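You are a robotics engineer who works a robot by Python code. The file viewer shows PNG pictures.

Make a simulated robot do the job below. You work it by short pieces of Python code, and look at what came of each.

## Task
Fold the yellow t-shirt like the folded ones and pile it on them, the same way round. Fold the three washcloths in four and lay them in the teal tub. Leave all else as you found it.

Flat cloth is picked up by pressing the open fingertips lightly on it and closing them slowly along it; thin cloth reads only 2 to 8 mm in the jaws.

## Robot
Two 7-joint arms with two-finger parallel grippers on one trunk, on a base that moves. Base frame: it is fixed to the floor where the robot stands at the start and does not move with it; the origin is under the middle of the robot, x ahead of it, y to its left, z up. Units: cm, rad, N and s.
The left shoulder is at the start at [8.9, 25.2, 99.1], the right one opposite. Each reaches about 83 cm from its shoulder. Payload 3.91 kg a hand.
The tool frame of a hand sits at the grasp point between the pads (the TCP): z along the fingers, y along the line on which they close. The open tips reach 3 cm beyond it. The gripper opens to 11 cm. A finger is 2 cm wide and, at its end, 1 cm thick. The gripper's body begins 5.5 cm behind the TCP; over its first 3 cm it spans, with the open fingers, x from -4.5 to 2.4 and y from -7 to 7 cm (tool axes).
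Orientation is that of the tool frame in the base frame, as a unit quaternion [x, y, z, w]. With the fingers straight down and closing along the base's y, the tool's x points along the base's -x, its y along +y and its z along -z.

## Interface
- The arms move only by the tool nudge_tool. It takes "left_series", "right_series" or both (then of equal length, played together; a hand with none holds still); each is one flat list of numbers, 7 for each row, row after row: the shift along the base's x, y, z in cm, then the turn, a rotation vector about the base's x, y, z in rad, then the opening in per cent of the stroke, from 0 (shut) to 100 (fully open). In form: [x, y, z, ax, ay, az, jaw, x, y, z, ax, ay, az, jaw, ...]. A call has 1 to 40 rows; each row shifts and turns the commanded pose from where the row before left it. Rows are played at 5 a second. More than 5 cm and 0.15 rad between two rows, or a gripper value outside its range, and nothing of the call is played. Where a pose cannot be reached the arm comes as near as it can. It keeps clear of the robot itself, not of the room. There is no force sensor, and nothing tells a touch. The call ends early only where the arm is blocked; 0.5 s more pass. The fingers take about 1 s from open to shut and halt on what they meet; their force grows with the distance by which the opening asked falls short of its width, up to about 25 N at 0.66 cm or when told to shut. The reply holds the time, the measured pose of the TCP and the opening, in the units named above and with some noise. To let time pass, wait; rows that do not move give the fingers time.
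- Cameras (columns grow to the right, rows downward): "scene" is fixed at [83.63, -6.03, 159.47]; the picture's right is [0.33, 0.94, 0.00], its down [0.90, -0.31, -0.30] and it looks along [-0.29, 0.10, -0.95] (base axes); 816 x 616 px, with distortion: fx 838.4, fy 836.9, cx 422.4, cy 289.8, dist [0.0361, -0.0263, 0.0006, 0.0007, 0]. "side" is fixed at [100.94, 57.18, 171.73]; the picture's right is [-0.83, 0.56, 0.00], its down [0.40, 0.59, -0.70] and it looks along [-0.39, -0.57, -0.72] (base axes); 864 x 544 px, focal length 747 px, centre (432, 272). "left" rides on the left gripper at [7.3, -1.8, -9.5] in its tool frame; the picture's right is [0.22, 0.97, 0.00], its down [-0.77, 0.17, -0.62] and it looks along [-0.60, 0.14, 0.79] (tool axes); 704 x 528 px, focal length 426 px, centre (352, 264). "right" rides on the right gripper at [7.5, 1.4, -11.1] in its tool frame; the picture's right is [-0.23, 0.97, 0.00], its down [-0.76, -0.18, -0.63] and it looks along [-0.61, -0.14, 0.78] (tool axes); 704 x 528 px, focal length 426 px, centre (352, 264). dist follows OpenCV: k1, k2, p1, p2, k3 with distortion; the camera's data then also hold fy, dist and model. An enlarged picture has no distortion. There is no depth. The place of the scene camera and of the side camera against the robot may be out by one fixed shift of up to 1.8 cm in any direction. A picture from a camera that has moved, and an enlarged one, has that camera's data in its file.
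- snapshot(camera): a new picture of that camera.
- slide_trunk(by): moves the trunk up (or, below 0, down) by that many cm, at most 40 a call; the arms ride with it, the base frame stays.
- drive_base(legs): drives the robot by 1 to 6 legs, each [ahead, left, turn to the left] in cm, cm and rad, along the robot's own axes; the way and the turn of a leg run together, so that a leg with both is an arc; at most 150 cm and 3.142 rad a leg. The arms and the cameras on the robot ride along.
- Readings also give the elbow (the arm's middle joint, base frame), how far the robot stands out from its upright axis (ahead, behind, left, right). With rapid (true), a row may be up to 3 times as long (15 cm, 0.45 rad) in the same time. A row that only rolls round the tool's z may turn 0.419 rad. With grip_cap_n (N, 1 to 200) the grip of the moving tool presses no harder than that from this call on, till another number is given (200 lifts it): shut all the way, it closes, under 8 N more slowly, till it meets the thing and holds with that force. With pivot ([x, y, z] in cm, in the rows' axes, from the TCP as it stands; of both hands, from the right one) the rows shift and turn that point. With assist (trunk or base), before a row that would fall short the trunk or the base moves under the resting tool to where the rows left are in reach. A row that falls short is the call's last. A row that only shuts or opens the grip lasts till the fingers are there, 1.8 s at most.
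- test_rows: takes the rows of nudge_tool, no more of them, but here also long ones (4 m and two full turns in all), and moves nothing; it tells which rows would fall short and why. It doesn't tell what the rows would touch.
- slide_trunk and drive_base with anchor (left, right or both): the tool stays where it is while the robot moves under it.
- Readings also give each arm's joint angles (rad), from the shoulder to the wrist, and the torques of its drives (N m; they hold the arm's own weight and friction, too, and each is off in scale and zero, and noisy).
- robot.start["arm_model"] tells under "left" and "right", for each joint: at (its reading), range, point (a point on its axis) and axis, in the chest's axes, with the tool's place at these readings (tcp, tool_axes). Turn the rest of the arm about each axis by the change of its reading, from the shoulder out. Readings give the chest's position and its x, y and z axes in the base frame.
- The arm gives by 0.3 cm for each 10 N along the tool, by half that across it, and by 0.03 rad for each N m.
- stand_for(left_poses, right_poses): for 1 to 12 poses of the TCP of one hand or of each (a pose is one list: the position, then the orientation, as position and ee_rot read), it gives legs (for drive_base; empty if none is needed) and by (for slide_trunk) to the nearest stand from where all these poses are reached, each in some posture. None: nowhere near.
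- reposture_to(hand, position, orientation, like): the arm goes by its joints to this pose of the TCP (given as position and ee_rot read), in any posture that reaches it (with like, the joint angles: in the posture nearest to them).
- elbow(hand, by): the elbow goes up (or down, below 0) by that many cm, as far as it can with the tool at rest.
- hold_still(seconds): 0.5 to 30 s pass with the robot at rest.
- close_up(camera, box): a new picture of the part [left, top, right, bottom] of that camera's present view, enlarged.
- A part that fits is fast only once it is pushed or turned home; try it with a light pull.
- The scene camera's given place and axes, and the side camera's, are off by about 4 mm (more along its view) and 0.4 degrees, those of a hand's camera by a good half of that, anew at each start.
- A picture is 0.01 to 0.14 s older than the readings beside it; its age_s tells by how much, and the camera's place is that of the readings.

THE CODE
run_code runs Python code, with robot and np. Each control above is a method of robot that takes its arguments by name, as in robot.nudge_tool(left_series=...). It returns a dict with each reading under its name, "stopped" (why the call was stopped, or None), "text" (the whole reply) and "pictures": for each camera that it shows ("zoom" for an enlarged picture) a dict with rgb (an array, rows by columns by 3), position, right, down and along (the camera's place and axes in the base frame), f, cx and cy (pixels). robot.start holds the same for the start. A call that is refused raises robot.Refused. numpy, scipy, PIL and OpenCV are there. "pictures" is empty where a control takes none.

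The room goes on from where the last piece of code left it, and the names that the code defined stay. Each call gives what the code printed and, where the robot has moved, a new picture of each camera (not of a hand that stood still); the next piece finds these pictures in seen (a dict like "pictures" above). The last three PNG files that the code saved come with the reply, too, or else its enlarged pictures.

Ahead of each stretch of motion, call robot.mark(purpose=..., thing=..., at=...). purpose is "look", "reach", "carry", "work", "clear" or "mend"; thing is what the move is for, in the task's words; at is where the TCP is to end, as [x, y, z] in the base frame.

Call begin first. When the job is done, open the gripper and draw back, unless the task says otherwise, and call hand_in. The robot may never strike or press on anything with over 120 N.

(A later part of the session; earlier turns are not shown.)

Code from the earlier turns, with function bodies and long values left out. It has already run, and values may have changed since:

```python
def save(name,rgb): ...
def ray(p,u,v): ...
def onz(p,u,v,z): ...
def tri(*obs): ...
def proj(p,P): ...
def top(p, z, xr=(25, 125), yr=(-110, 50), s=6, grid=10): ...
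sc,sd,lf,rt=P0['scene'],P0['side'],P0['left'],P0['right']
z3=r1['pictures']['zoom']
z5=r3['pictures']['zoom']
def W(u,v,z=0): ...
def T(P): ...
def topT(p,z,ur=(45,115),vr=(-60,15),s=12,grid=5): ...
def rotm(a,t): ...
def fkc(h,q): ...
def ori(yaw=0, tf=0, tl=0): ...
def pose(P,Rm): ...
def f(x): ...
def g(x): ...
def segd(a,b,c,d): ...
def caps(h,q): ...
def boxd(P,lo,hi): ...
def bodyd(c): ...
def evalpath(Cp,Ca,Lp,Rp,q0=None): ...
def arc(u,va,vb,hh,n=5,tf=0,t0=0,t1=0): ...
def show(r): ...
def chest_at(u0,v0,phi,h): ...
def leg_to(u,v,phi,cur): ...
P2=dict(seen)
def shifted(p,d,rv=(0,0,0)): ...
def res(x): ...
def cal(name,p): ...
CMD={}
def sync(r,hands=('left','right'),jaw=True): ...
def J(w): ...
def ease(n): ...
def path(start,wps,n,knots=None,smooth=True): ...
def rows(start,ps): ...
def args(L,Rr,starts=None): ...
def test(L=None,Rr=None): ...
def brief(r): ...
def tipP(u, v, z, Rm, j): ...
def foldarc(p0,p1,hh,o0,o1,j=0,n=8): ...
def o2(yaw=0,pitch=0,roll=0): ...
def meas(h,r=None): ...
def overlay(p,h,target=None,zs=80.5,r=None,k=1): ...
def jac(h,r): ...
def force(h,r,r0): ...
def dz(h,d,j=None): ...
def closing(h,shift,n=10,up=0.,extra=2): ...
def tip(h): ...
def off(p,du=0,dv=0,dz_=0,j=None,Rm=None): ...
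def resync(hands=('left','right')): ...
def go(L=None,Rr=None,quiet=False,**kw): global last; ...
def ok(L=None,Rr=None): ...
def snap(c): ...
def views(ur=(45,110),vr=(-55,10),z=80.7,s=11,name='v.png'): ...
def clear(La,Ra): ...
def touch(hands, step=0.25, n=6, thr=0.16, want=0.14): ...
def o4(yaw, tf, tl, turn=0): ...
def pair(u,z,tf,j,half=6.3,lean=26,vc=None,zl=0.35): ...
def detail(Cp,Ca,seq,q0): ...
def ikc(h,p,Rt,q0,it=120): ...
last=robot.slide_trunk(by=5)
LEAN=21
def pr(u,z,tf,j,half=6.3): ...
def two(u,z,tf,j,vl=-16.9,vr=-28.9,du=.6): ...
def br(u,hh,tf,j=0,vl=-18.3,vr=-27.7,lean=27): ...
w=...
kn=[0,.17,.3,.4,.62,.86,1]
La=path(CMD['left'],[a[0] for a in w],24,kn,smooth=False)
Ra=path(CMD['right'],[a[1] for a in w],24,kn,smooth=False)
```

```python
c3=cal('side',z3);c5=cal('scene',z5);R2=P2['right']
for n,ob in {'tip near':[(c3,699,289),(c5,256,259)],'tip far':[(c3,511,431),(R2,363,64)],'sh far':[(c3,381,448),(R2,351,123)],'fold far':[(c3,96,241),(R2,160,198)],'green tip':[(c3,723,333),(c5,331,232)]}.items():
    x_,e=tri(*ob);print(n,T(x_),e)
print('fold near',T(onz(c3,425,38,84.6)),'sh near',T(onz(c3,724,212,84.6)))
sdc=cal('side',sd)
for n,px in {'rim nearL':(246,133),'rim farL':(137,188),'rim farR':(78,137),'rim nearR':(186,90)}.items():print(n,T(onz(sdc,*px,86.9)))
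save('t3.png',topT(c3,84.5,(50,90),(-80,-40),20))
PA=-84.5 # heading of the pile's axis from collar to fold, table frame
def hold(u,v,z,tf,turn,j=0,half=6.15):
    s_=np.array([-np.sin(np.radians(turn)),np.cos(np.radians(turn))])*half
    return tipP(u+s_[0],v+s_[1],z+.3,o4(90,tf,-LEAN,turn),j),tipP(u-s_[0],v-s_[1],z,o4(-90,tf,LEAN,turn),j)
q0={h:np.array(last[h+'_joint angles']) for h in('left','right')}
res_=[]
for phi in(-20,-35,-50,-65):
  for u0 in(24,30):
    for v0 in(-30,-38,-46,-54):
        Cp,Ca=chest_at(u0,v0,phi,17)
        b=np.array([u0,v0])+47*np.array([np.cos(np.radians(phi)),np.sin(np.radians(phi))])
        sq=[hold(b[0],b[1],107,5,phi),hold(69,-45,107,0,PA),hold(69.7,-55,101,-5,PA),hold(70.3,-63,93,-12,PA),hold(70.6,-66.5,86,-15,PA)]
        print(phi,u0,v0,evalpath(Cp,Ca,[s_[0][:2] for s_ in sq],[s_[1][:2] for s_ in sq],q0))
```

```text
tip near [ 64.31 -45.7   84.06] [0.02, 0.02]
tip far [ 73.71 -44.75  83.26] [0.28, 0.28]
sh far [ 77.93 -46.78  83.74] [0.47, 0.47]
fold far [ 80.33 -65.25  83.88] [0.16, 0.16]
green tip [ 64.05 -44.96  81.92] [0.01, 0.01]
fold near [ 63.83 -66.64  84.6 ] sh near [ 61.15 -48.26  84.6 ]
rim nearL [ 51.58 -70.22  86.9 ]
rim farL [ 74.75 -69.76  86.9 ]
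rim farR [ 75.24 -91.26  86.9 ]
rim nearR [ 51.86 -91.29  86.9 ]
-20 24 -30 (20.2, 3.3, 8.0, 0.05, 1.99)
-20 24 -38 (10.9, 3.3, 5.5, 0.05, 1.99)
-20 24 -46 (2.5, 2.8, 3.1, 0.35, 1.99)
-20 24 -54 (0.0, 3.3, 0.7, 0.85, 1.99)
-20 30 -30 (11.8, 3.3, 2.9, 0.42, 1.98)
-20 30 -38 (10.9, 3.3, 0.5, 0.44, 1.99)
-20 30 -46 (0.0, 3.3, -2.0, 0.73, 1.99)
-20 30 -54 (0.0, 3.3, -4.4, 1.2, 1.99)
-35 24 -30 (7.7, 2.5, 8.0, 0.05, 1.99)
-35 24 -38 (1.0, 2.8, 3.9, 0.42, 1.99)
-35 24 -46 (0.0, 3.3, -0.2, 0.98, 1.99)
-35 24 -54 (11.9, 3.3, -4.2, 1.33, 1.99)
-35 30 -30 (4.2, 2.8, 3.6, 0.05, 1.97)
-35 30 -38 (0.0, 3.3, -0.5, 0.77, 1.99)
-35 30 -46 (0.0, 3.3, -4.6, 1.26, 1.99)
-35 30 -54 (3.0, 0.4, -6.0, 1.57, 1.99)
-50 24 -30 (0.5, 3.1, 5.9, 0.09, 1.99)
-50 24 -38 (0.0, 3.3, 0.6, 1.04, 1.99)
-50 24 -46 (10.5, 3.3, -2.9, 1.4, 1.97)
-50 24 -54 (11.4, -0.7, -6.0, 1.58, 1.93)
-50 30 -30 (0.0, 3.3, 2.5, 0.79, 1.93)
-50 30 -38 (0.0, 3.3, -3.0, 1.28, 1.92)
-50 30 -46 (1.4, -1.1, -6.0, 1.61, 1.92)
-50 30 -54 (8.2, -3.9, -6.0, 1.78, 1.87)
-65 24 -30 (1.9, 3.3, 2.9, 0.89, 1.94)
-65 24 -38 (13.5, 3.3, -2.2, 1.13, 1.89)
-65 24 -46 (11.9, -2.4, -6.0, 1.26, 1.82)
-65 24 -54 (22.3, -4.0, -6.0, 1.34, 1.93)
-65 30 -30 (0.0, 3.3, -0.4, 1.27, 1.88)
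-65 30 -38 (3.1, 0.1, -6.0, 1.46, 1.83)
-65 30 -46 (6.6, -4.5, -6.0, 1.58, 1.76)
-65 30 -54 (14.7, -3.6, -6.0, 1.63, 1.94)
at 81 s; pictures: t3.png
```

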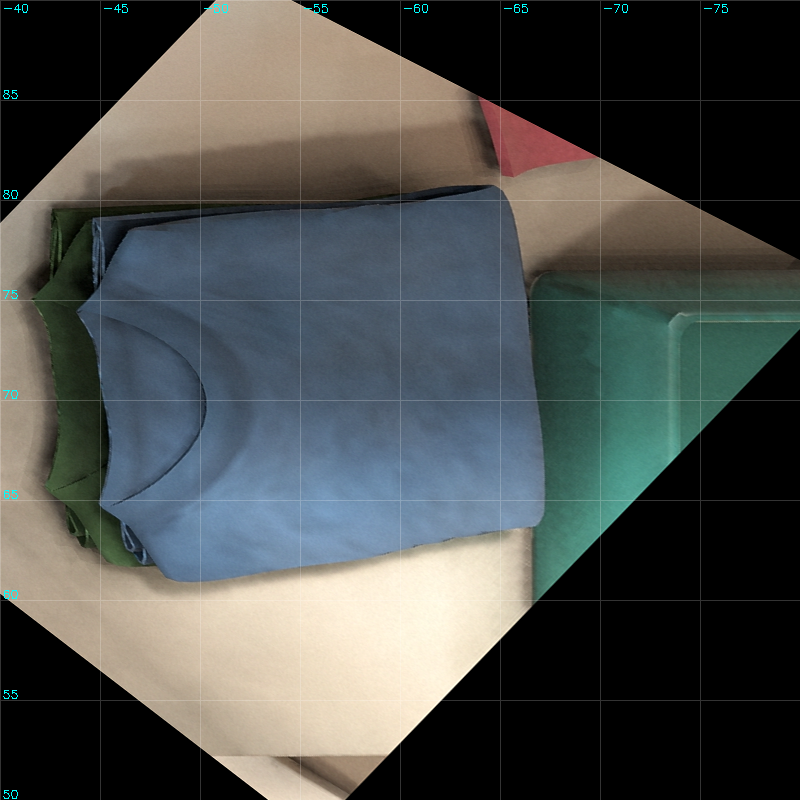

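```python
TF=20;WG=3.7
def edgepose(ua,v,zlow,side,w,tf=TF,lean=None):
    # ua: u of the near finger's pad corner; zlow: height of that finger's tip centre
    lean=LEAN if lean is None else lean
    Rm=o4(90*side,tf,-side*lean);c=np.array([np.cos(np.radians(tf)),np.sin(np.radians(tf))])
    return tipP(ua+c[0]*w/2,v,zlow+c[1]*(w/2+.5),Rm,J(w))
gL=edgepose(77.6,-16.9,83.0,1,WG);gR=edgepose(78.4,-29.0,82.7,-1,WG)
mL,mR=two(87,88.5,17,J(3),du=0)
La=path(CMD['left'],[mL,gL],12);Ra=path(CMD['right'],[mR,gR],12)
if ok(La,Ra):
    robot.mark(purpose='reach',thing='yellow t-shirt',at=list(gL[0]))
    go(La,Ra)
    pl,pr_=snap('left'),snap('right')
    a=topT(pl,81.6,(70,92),(-38,-8),20);b=topT(pr_,81.4,(70,92),(-38,-8),20);save('v.png',np.hstack([a,b]))
```

```text
t 83.9 stopped None
left T [ 78.32 -15.83  86.51] err [-0.06 -0.01  0.07] rot 0.007 w 3.69 tq [14.43, 1.1, 8.2, 3.43, 0.15, -0.33, 0.0]
right T [ 79.19 -30.1   86.31] err [ 0.01 -0.02  0.17] rot 0.009 w 3.69 tq [21.31, 1.1, 6.64, 1.64, -0.26, -0.36, -0.05]
at 84 s; pictures: scene, right, left, side, v.png
```

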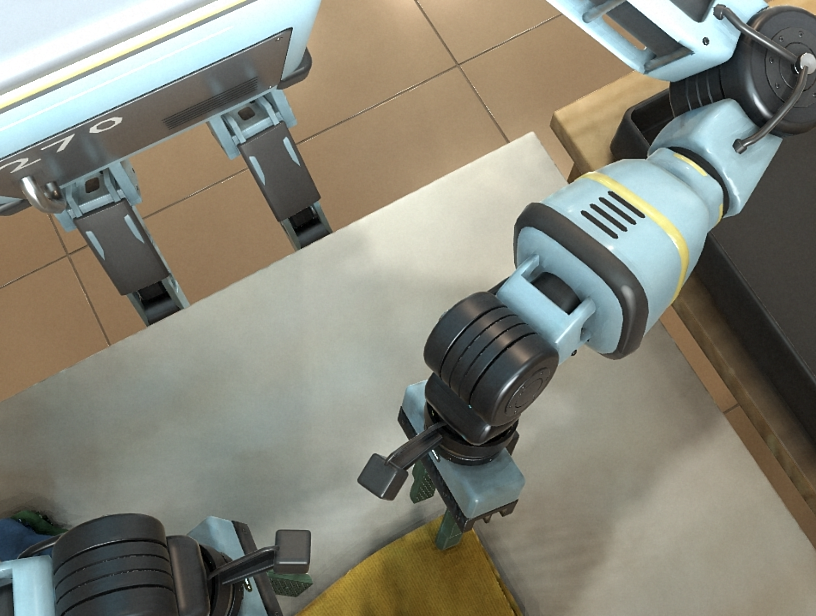

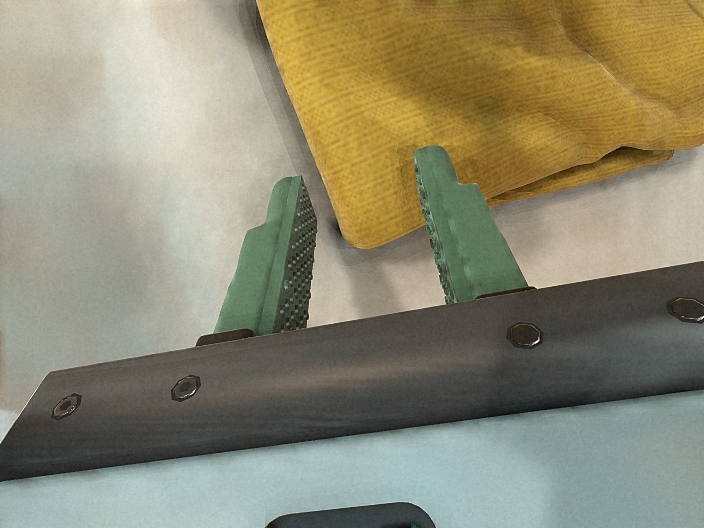

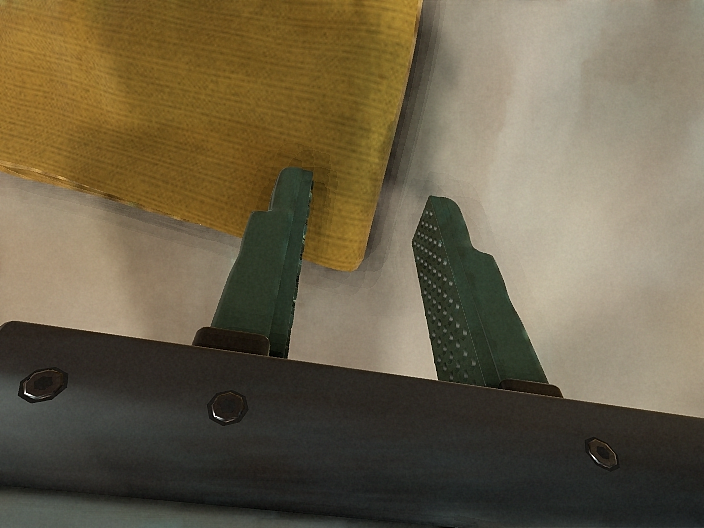

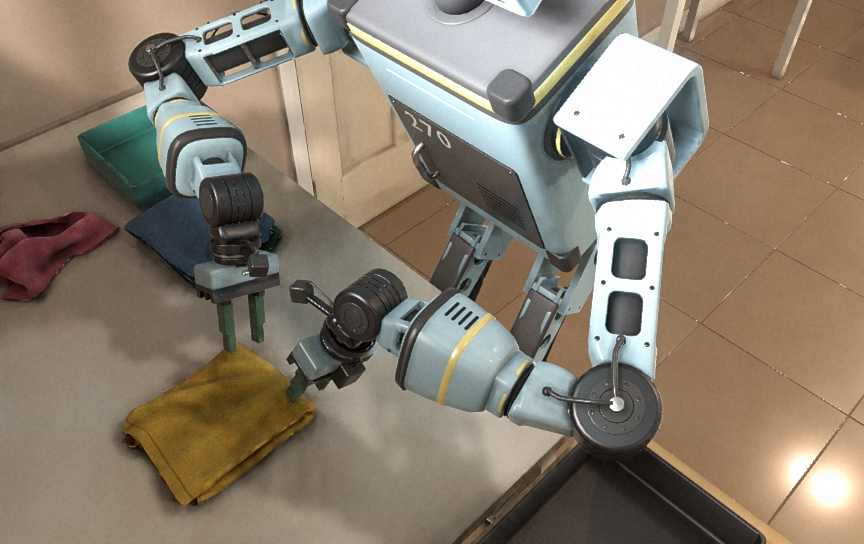

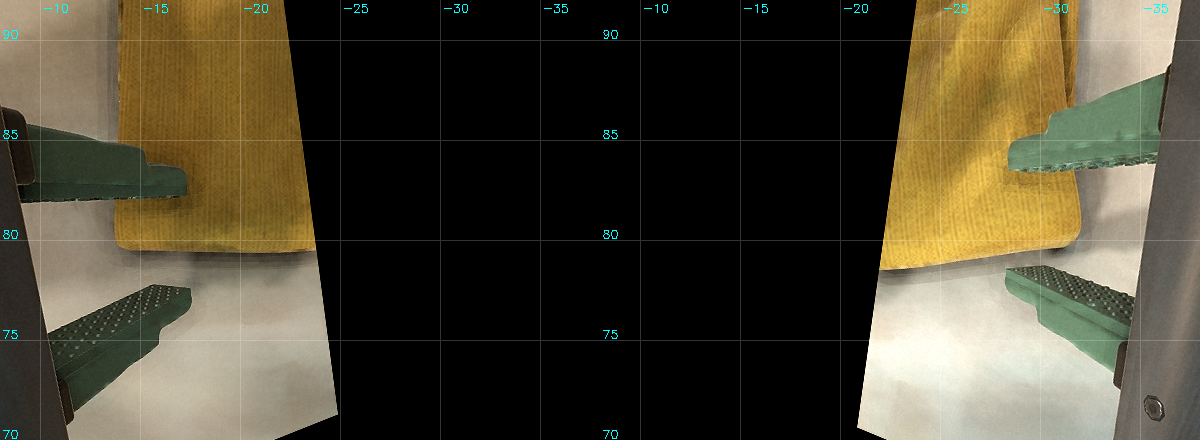

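```python
gL=edgepose(79.0,-16.7,81.35,1,WG);gR=edgepose(78.9,-28.9,81.1,-1,WG)
rf=last
go(path(CMD['left'],[gL],5),path(CMD['right'],[gR],5))
print([force(h,last,rf) for h in('left','right')])
up=touch(('left','right'),thr=.19,n=4);print(up)
```

```text
t 85.2 stopped None
left T [ 79.75 -15.59  84.82] err [-0.03  0.03  0.03] rot 0.007 w 3.69 tq [14.14, 2.07, 8.67, 4.19, -0.02, -0.42, 0.07]
right T [ 79.7  -30.03  84.73] err [ 0.02 -0.06  0.19] rot 0.009 w 3.69 tq [20.92, 0.69, 6.63, 1.88, -0.21, -0.31, -0.04]
[array([ 2.57, -2.66, -2.38]), array([ 0.39, -0.7 ,  0.36])]
left tipz 81.9 lag 0.09 F -0.7
right tipz 81.65 lag 0.13 F 1.1
left tipz 81.65 lag 0.1 F 0.2
right tipz 81.4 lag 0.2 F -0.1
left tipz 81.4 lag 0.05 F -0.3
right tipz 81.15 lag 0.13 F 0.6
left tipz 81.15 lag 0.24 F 1.6
right tipz 80.9 lag 0.16 F 1.3
{}
at 87 s; pictures: scene, right, left, side
```

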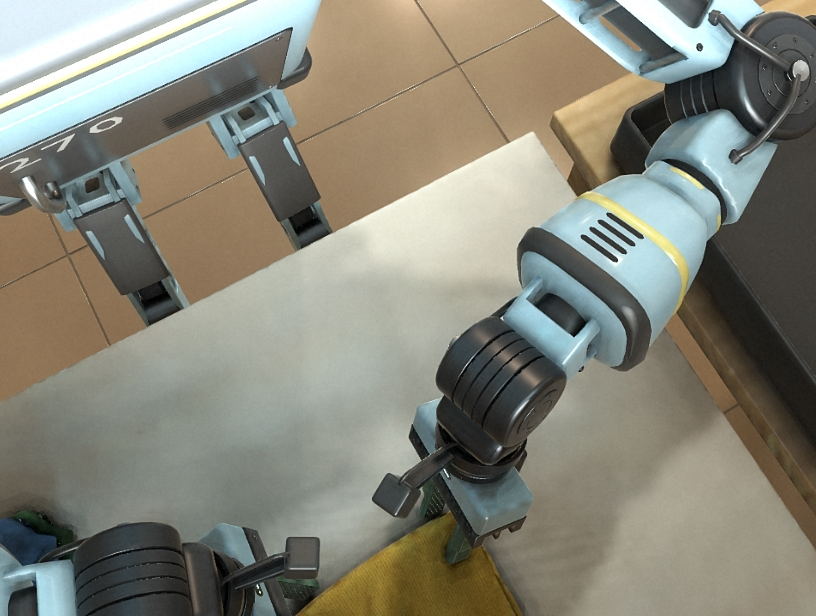

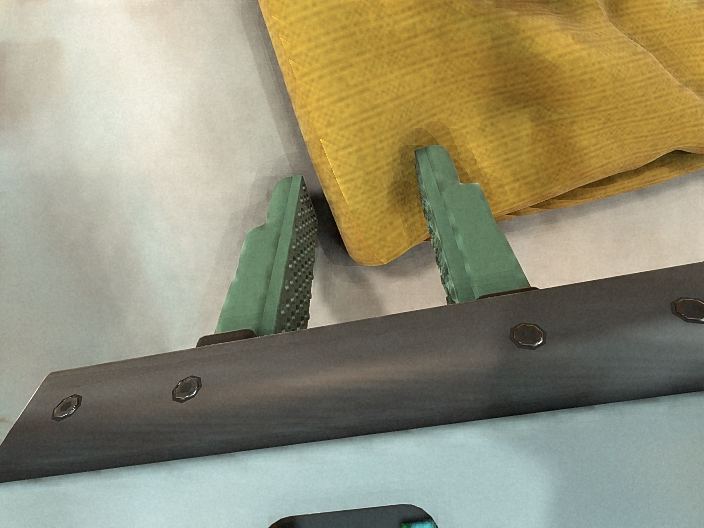

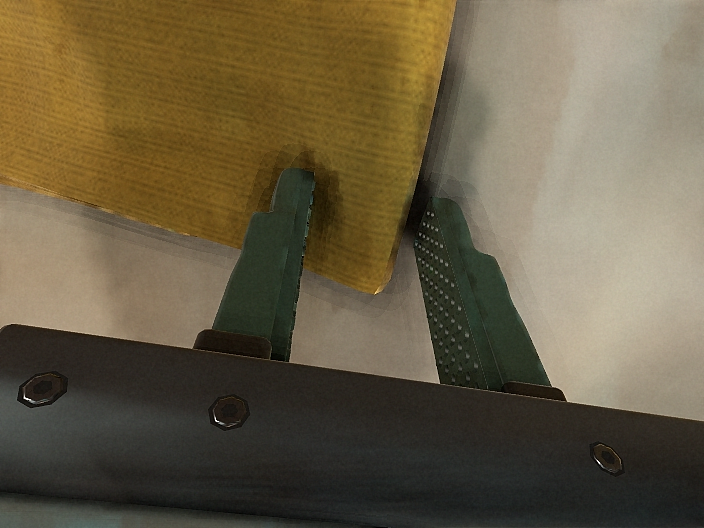

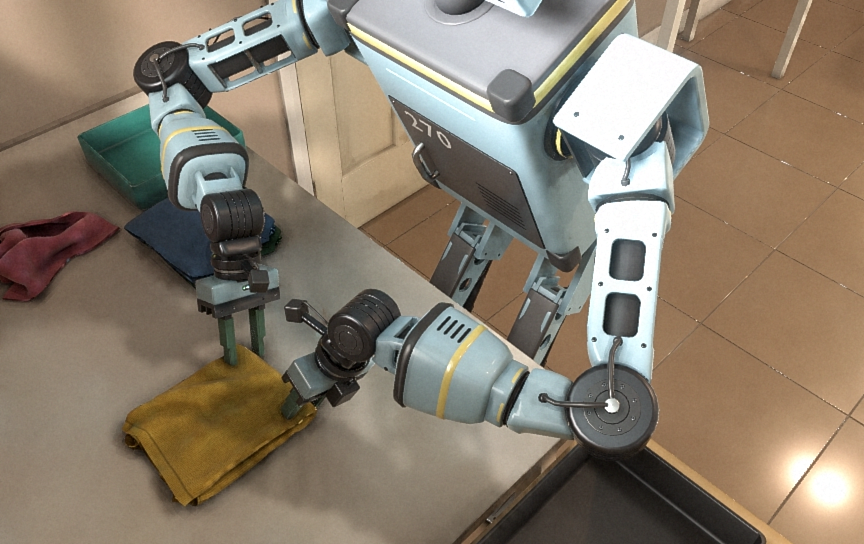

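```python
La=[];Ra=[]
for k in range(1,9):
    s_=k/8;w=WG+(1.0-WG)*s_
    La.append(edgepose(79.0+1.7*s_,-16.7,80.42,1,w));Ra.append(edgepose(78.9+1.7*s_,-28.9,80.05,-1,w))
for j in(J(.5),0,0,0):
    La.append(La[-1][:2]+(j,));Ra.append(Ra[-1][:2]+(j,))
robot.mark(purpose='reach',thing='yellow t-shirt',at=list(La[-1][0]))
go(La,Ra);print(tip('left'),tip('right'),[force(h,last,rf) for h in('left','right')])
```

```text
t 91.8 stopped None
left T [ 80.11 -15.65  83.76] err [-0.1  -0.03  0.37] rot 0.011 w 0.78 tq [12.11, 2.35, 5.94, 2.58, 0.27, 0.18, 0.09]
right T [ 80.09 -30.    83.47] err [-0.02 -0.03  0.45] rot 0.012 w 0.84 tq [17.89, 1.47, 4.08, 1.48, 0.16, 0.01, 0.03]
[ 81.17 -16.7   80.76] [ 81.07 -28.9   80.39] [array([ 1.13, -1.69,  4.76]), array([1.99, 0.33, 5.94])]
at 92 s; pictures: scene, right, left, side
```

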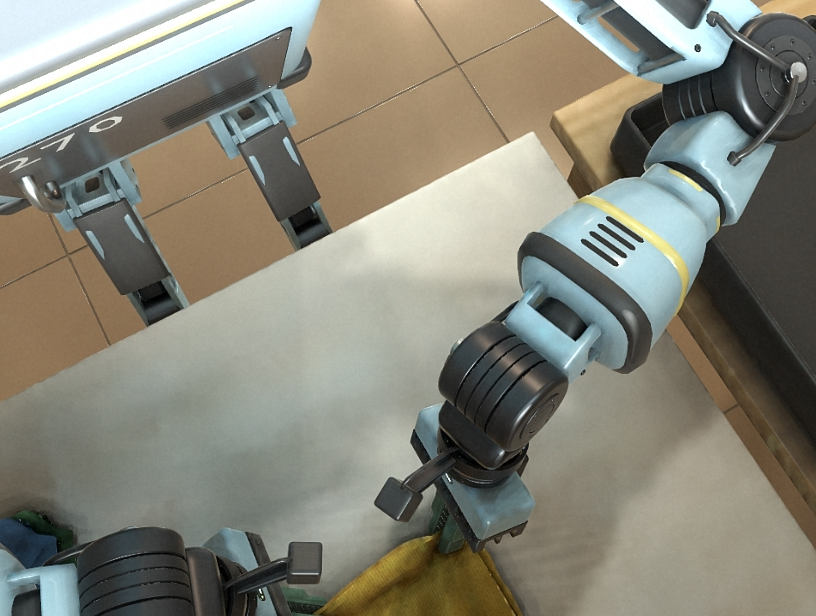

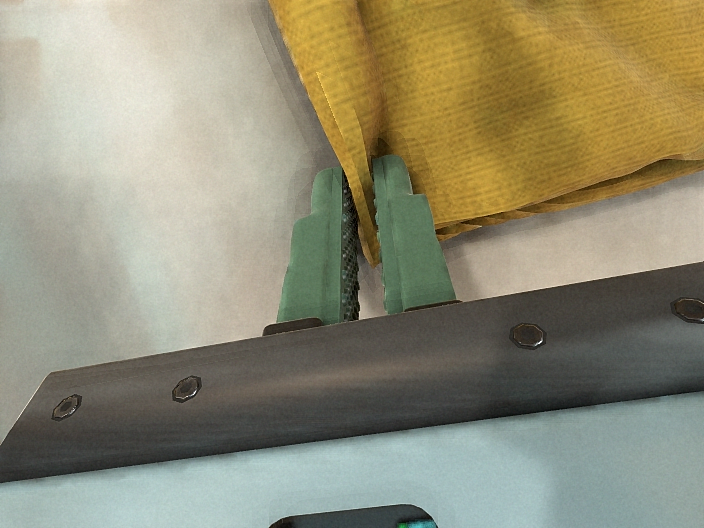

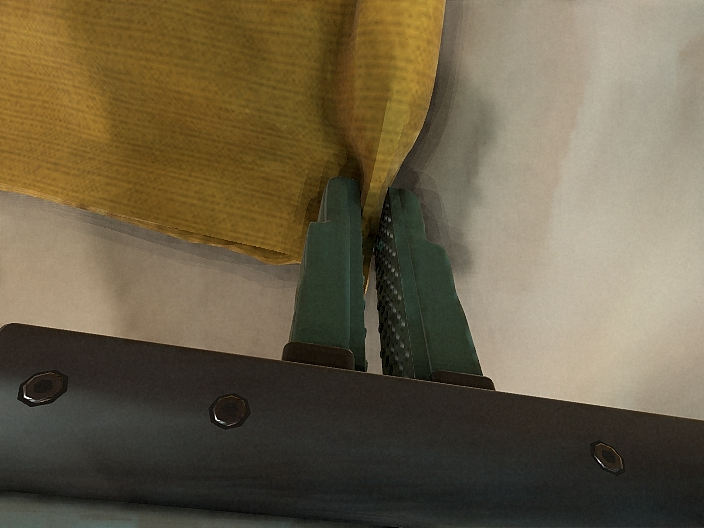

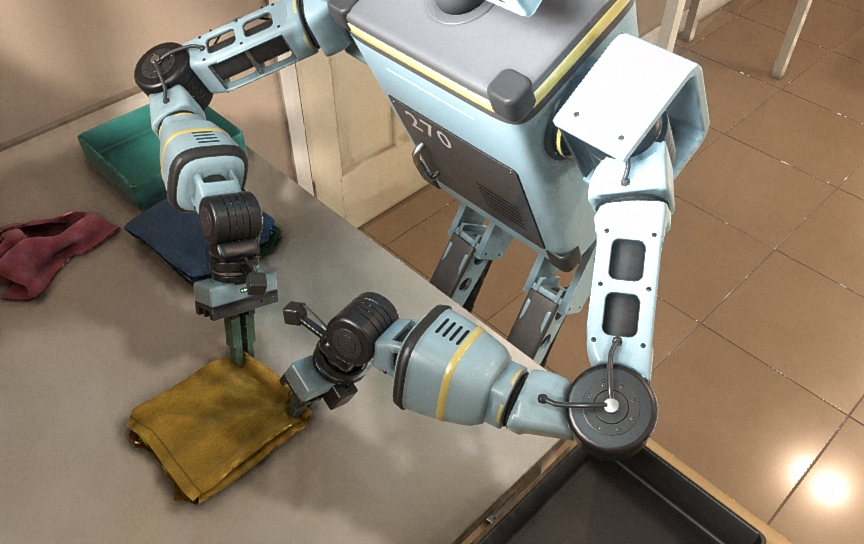

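```python
HALF=6.1
def hold(u,v,z,tf,turn,j=0):
    s_=np.array([-np.sin(np.radians(turn)),np.cos(np.radians(turn))])*HALF
    return tipP(u+s_[0],v+s_[1],z+.2,o4(90,tf,-LEAN,turn),j),tipP(u-s_[0],v-s_[1],z-.15,o4(-90,tf,LEAN,turn),j)
def go2(w,n,kn=None,smooth=True,run=True,**kw):
    La=path(CMD['left'],[a[0] for a in w],n,kn,smooth);Ra=path(CMD['right'],[a[1] for a in w],n,kn,smooth)
    if ok(La,Ra) and run:
        go(La,Ra,**kw);return True
    return False
robot.mark(purpose='carry',thing='yellow t-shirt',at=list(W(72,-64,89)))
go2([hold(81.5,-22.8,86,20,0),hold(83.5,-22.8,96,12,0),hold(83,-23,105.5,3,0)],18)
r=robot.close_up(camera='side',box=[100,230,400,480]);save('c.png',r['pictures']['zoom']['rgb'])
```

```text
t 95.8 stopped None
left T [ 82.77 -15.86 108.57] err [-0.09 -0.03  0.07] rot 0.01 w 0.71 tq [16.96, 0.49, 8.73, 0.87, 0.29, -0.39, 0.04]
right T [ 82.8  -30.11 108.31] err [-0.05  0.06  0.16] rot 0.007 w 0.78 tq [25.54, 0.4, 7.22, -0.88, 0.15, -0.21, -0.03]
at 96 s; pictures: scene, right, left, side, c.png
```

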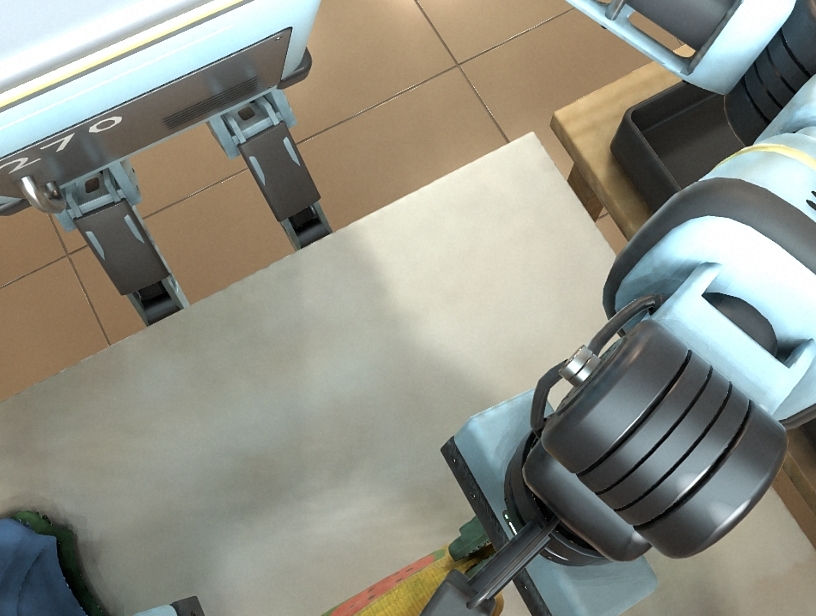

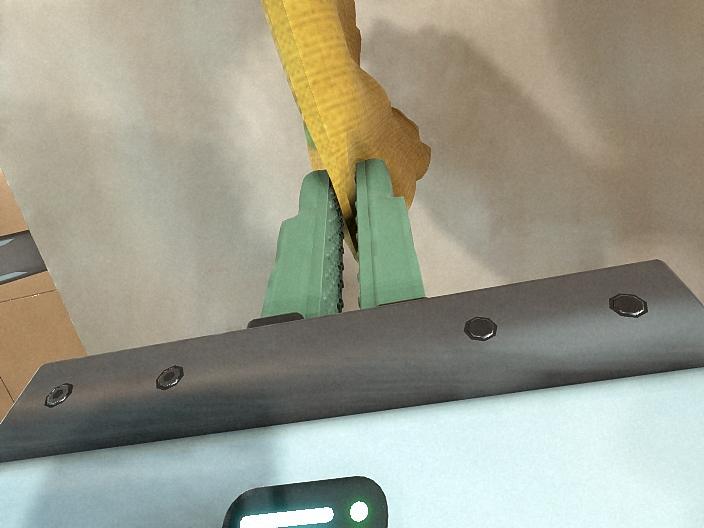

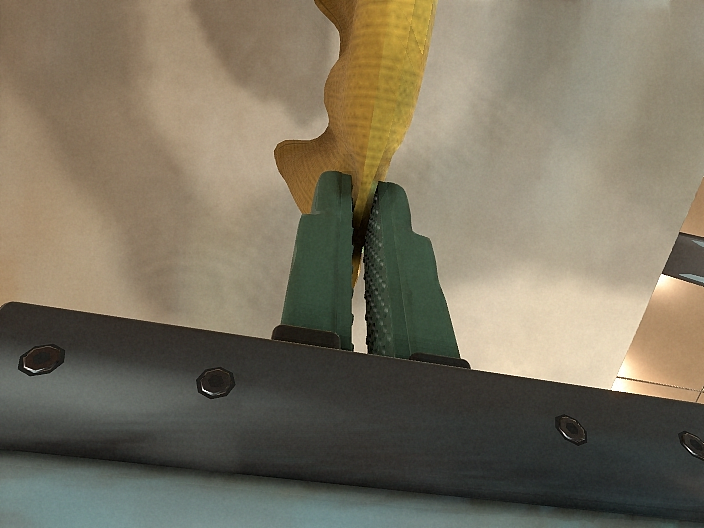

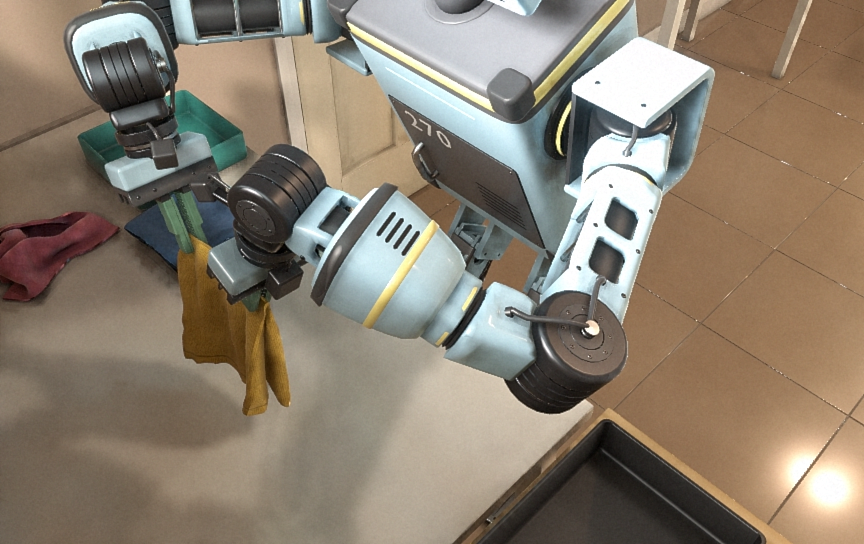

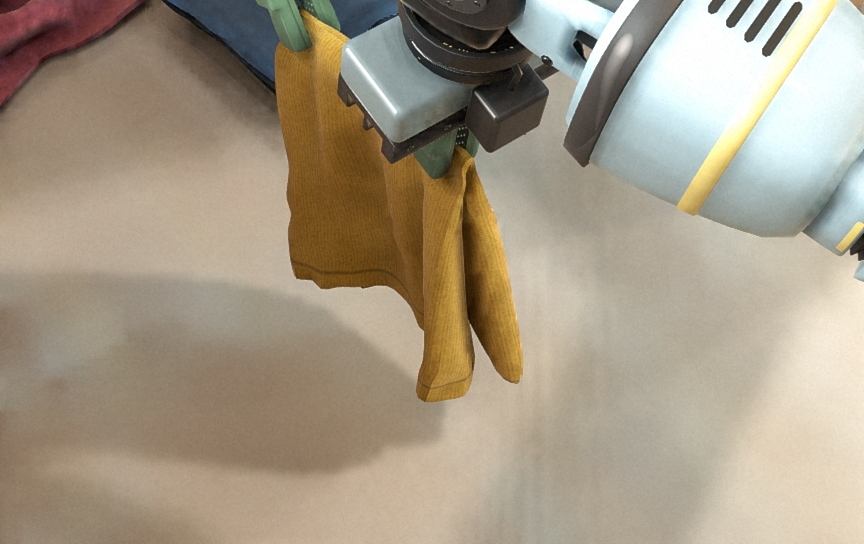

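```python
PA=-82
go2([hold(78,-29,106.3,2,-20),hold(73,-35,106.5,0,-42)],12,run=False)
q0={h:np.array(last[h+'_joint angles']) for h in('left','right')}
Cp,Ca=chest_at(32.15,-23.6,0,17)
sq=[hold(78,-29,106.3,2,-20),hold(73,-35,106.5,0,-42)]
print(evalpath(Cp,Ca,[s_[0][:2] for s_ in sq],[s_[1][:2] for s_ in sq],q0))
for phi,u0,v0 in[(-50,25,-32),(-45,24,-34),(-50,22,-34),(-55,24,-30),(-45,22,-38),(-40,22,-40),(-55,21,-32)]:
    Cp,Ca=chest_at(u0,v0,phi,17)
    sq=[hold(73,-35,106.5,0,-42),hold(69,-43,106.5,0,PA),hold(70.5,-55,101,-5,PA),hold(71.5,-62,93,-12,PA),hold(72,-65,86,-15,PA),hold(72,-68,86,10,PA)]
    print(phi,u0,v0,evalpath(Cp,Ca,[s_[0][:2] for s_ in sq[:2]],[s_[1][:2] for s_ in sq[:2]],q0),evalpath(Cp,Ca,[s_[0][:2] for s_ in sq[2:]],[s_[1][:2] for s_ in sq[2:]],q0))
```

```text
(0.0, 3.2, 6.3, 1.42, 1.78)
-50 25 -32 (0.2, 3.2, 2.8, 1.25, 1.96) (0.0, 3.2, 14.2, 0.74, 1.93)
-45 24 -34 (0.0, 3.2, 3.8, 1.26, 1.99) (0.0, 3.2, 14.3, 0.57, 1.95)
-50 22 -34 (7.6, 3.2, 1.8, 1.16, 1.99) (0.0, 3.2, 13.7, 0.69, 1.96)
-55 24 -30 (6.9, 3.2, 0.1, 1.17, 1.94) (0.0, 3.2, 13.8, 0.74, 1.93)
-45 22 -38 (7.3, 3.2, 1.1, 1.18, 1.99) (0.0, 3.2, 13.6, 0.78, 1.98)
-40 22 -40 (4.1, 3.2, 1.3, 1.19, 1.99) (0.0, 3.2, 13.1, 0.69, 1.99)
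-55 21 -32 (13.1, 3.2, 3.9, 1.11, 1.97) (0.0, 3.2, 12.8, 0.69, 1.96)
at 97 s; pictures: scene, side
```

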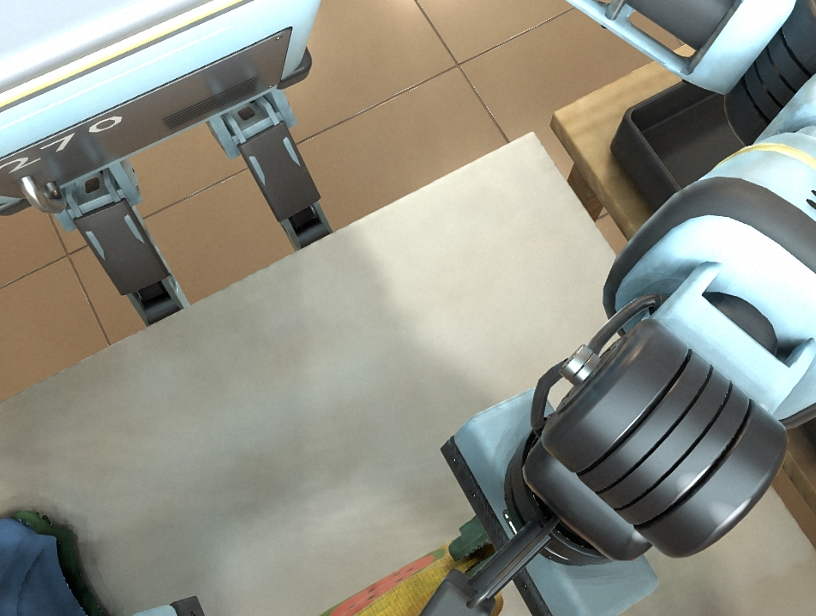

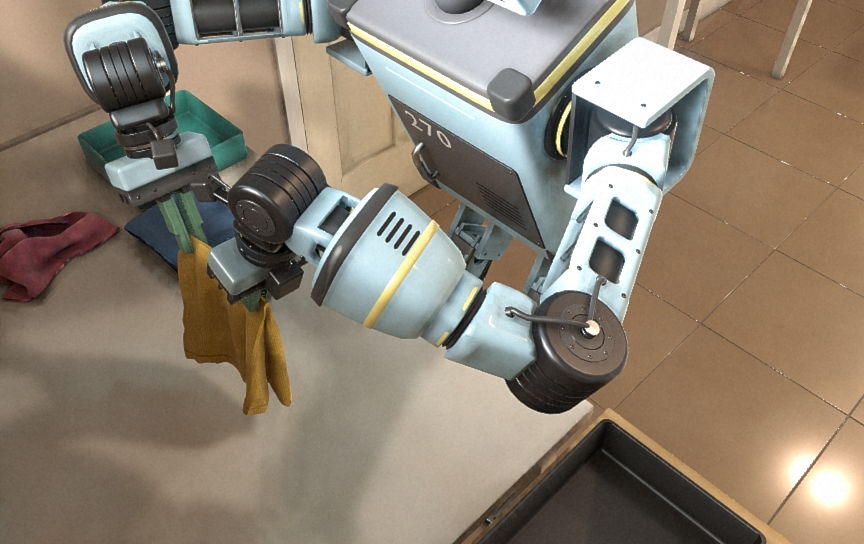

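```python
if go2([hold(78.5,-30,106.8,3,-20),hold(73,-39,107,3,-42)],14):
    lg=leg_to(24,-33,-45,last['robot x, y, heading']);print(lg)
    last=robot.drive_base(legs=[lg],anchor='both');print(last['text']);brief(last)
    print(T(list(last['robot x, y, heading'][:2])+[0]))
```

```text
t 99.8 stopped None
left T [ 77.59 -33.56 110.02] err [-0.1   0.01  0.02] rot 0.008 w 0.68 tq [17.76, -0.25, 8.48, 1.53, 0.48, -0.3, 0.05]
right T [ 68.1  -44.28 109.82] err [ 0.01 -0.04  0.17] rot 0.004 w 0.74 tq [13.62, -0.15, 4.57, -2.53, -0.25, -0.18, -0.01]
[-4.031182990906548, -12.125598540329818, -0.781355896702004]
t: 107.0
left_position: [82.26, -19.95, 110.0]
left_ee_rot: [-0.467, 0.865, -0.113, -0.145]
left_gripper_width: 0.68
left_joint angles: [1.67, 1.443, -0.826, 2.059, -1.157, 1.674, -0.84]
left_joint torques: [8.72, 4.71, 8.12, -0.22, 0.5, -0.29, 0.07]
left_elbow: [73.29, 12.3, 115.7]
right_position: [74.63, -32.04, 109.74]
right_ee_rot: [0.86, 0.476, 0.171, -0.062]
right_gripper_width: 0.74
right_joint angles: [2.162, -0.241, -1.377, 1.347, -1.501, 1.391, -0.017]
right_joint torques: [22.44, 2.62, 6.82, -1.1, -0.04, -0.28, 0.05]
right_elbow: [51.29, -60.79, 121.5]
trunk travel left (down, up): [-42.0, 9.4]
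robot x, y, heading: [29.15, -27.72, -0.621]
stands out: [45.0, 28.0, 65.0, 32.0]
chest position: [32.8, -30.01, 116.68]
chest axes: [[0.7404, -0.5272, -0.4171], [0.5801, 0.8146, 0.0001], [0.3397, -0.242, 0.9089]]
t 107.0 stopped None
left T [ 77.66 -33.66 110.  ] err [-0.03 -0.09  0.  ] rot 0.011 w 0.68 tq [8.72, 4.71, 8.12, -0.22, 0.5, -0.29, 0.07]
right T [ 68.09 -44.28 109.74] err [-0.   -0.04  0.09] rot 0.01 w 0.74 tq [22.44, 2.62, 6.82, -1.1, -0.04, -0.28, 0.05]
[ 24.01 -32.28   0.  ]
at 107 s; pictures: scene, right, left, side
```

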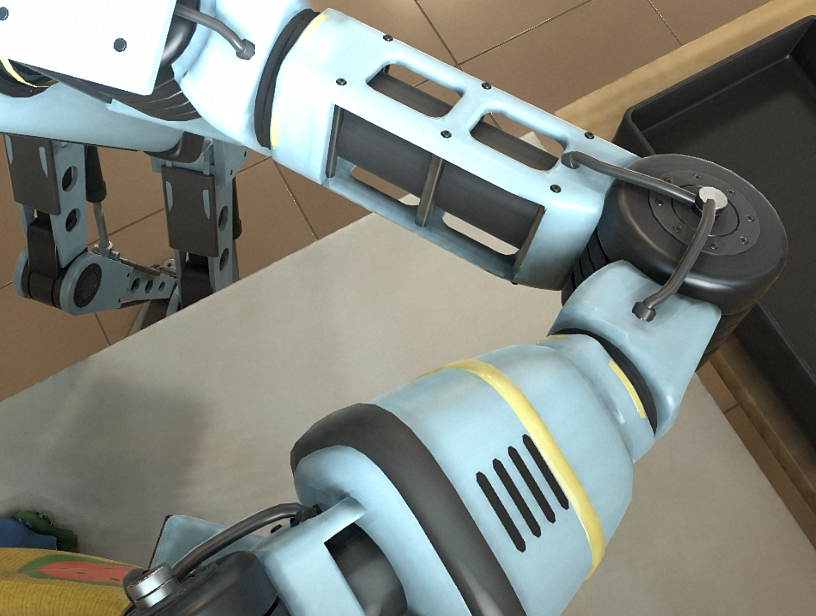

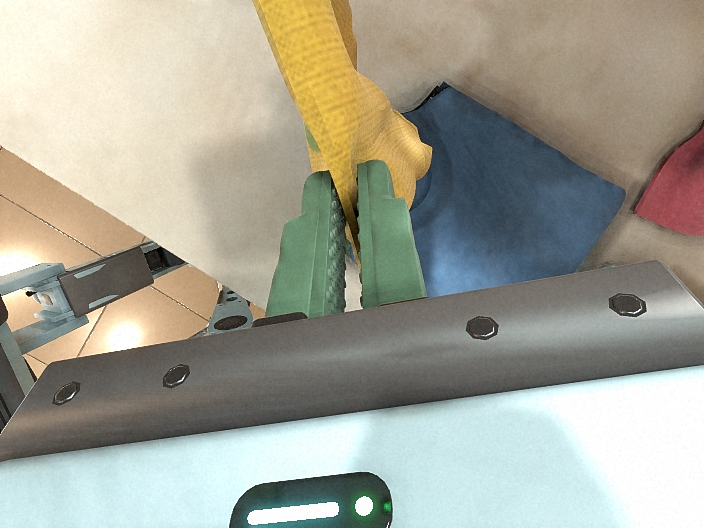

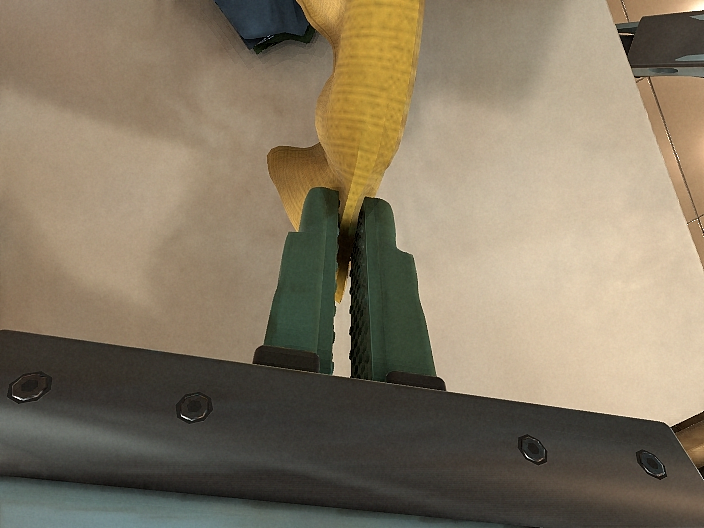

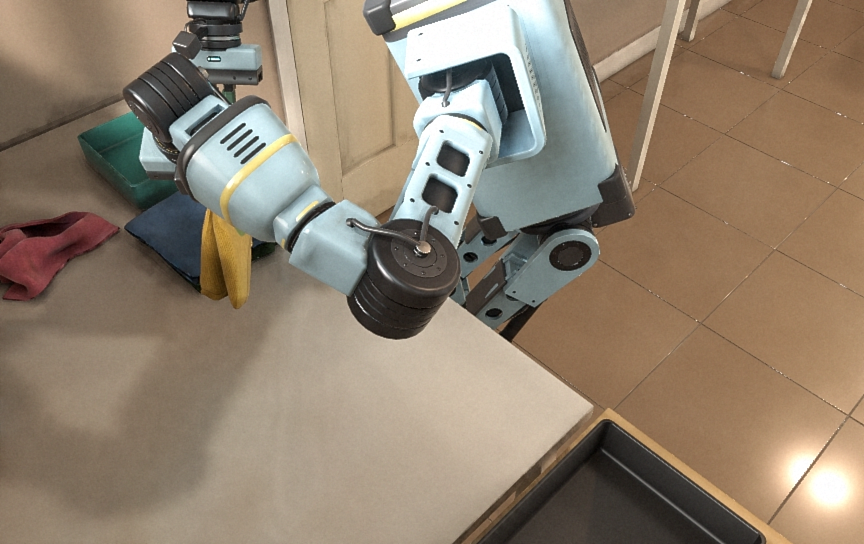

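```python
resync()
def ax(s,z,tf,j=0,d=0.):
    return hold(69.2+.139*s+d,-45.3-.99*s,z,tf,PA,j)
w=[hold(70.5,-41,107,2,-62),ax(-1.5,106.8,0)]
La=path(CMD['left'],[a[0] for a in w],11);Ra=path(CMD['right'],[a[1] for a in w],11)
lay=[ax(1.5,103.6,0),ax(5,101.6,-3),ax(10,98,-7),ax(15,93,-12),ax(18.5,88.8,-15),ax(20,86.4,-15)]
if ok(La+[a[0] for a in lay],Ra+[a[1] for a in lay]):
    go(La,Ra)
    r=robot.close_up(camera='side',box=[100,140,320,330]);save('c.png',r['pictures']['zoom']['rgb']);zs=r['pictures']['zoom']
    r=robot.close_up(camera='scene',box=[0,466,200,616]);save('d.png',r['pictures']['zoom']['rgb']);zc=r['pictures']['zoom']
```

```text
TEST left hand would fall short: row 17 (row 17: the arm is stretched; short by 0.5 cm and 0.0 rad; the last pose is in reach with the trunk moved by -5.0 cm; with assist the robot looks for a place from which the rows are in reach)
at 108 s; pictures: scene, side
```

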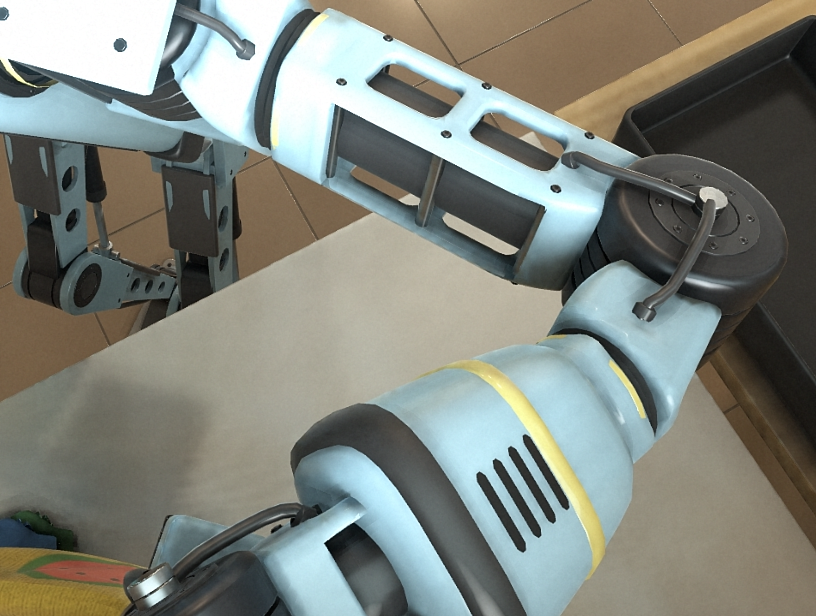

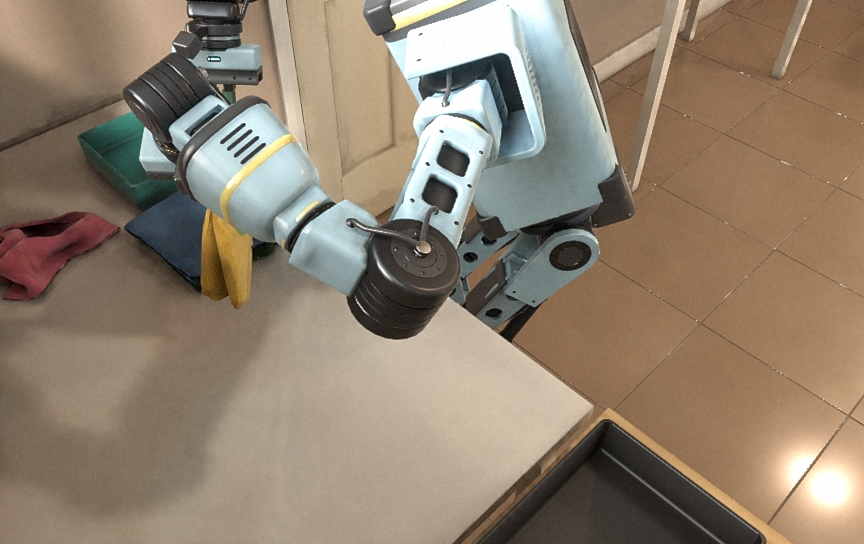

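```python
lay=[ax(1.5,103.6,0),ax(5,101.6,-3),ax(10,98,-7),ax(15,93,-10),ax(18.5,88.8,-9),ax(20,86.4,-8)]
if ok(La+[a[0] for a in lay],Ra+[a[1] for a in lay]):
    go(La,Ra)
    r=robot.close_up(camera='side',box=[100,140,320,330]);save('c.png',r['pictures']['zoom']['rgb']);zs=r['pictures']['zoom']
    r=robot.close_up(camera='scene',box=[0,466,200,616]);save('d.png',r['pictures']['zoom']['rgb']);zc=r['pictures']['zoom']
```

```text
t 110.3 stopped None
left T [ 76.06 -42.84 109.83] err [-0.04 -0.02  0.03] rot 0.002 w 0.68 tq [14.16, 1.6, 8.96, 0.75, 0.62, -0.08, 0.04]
right T [ 61.91 -44.81 109.48] err [0.02 0.   0.03] rot 0.006 w 0.74 tq [20.43, 2.32, 7.13, -2.15, -0.27, -0.16, -0.01]
at 111 s; pictures: scene, right, left, side, c.png, d.png
```

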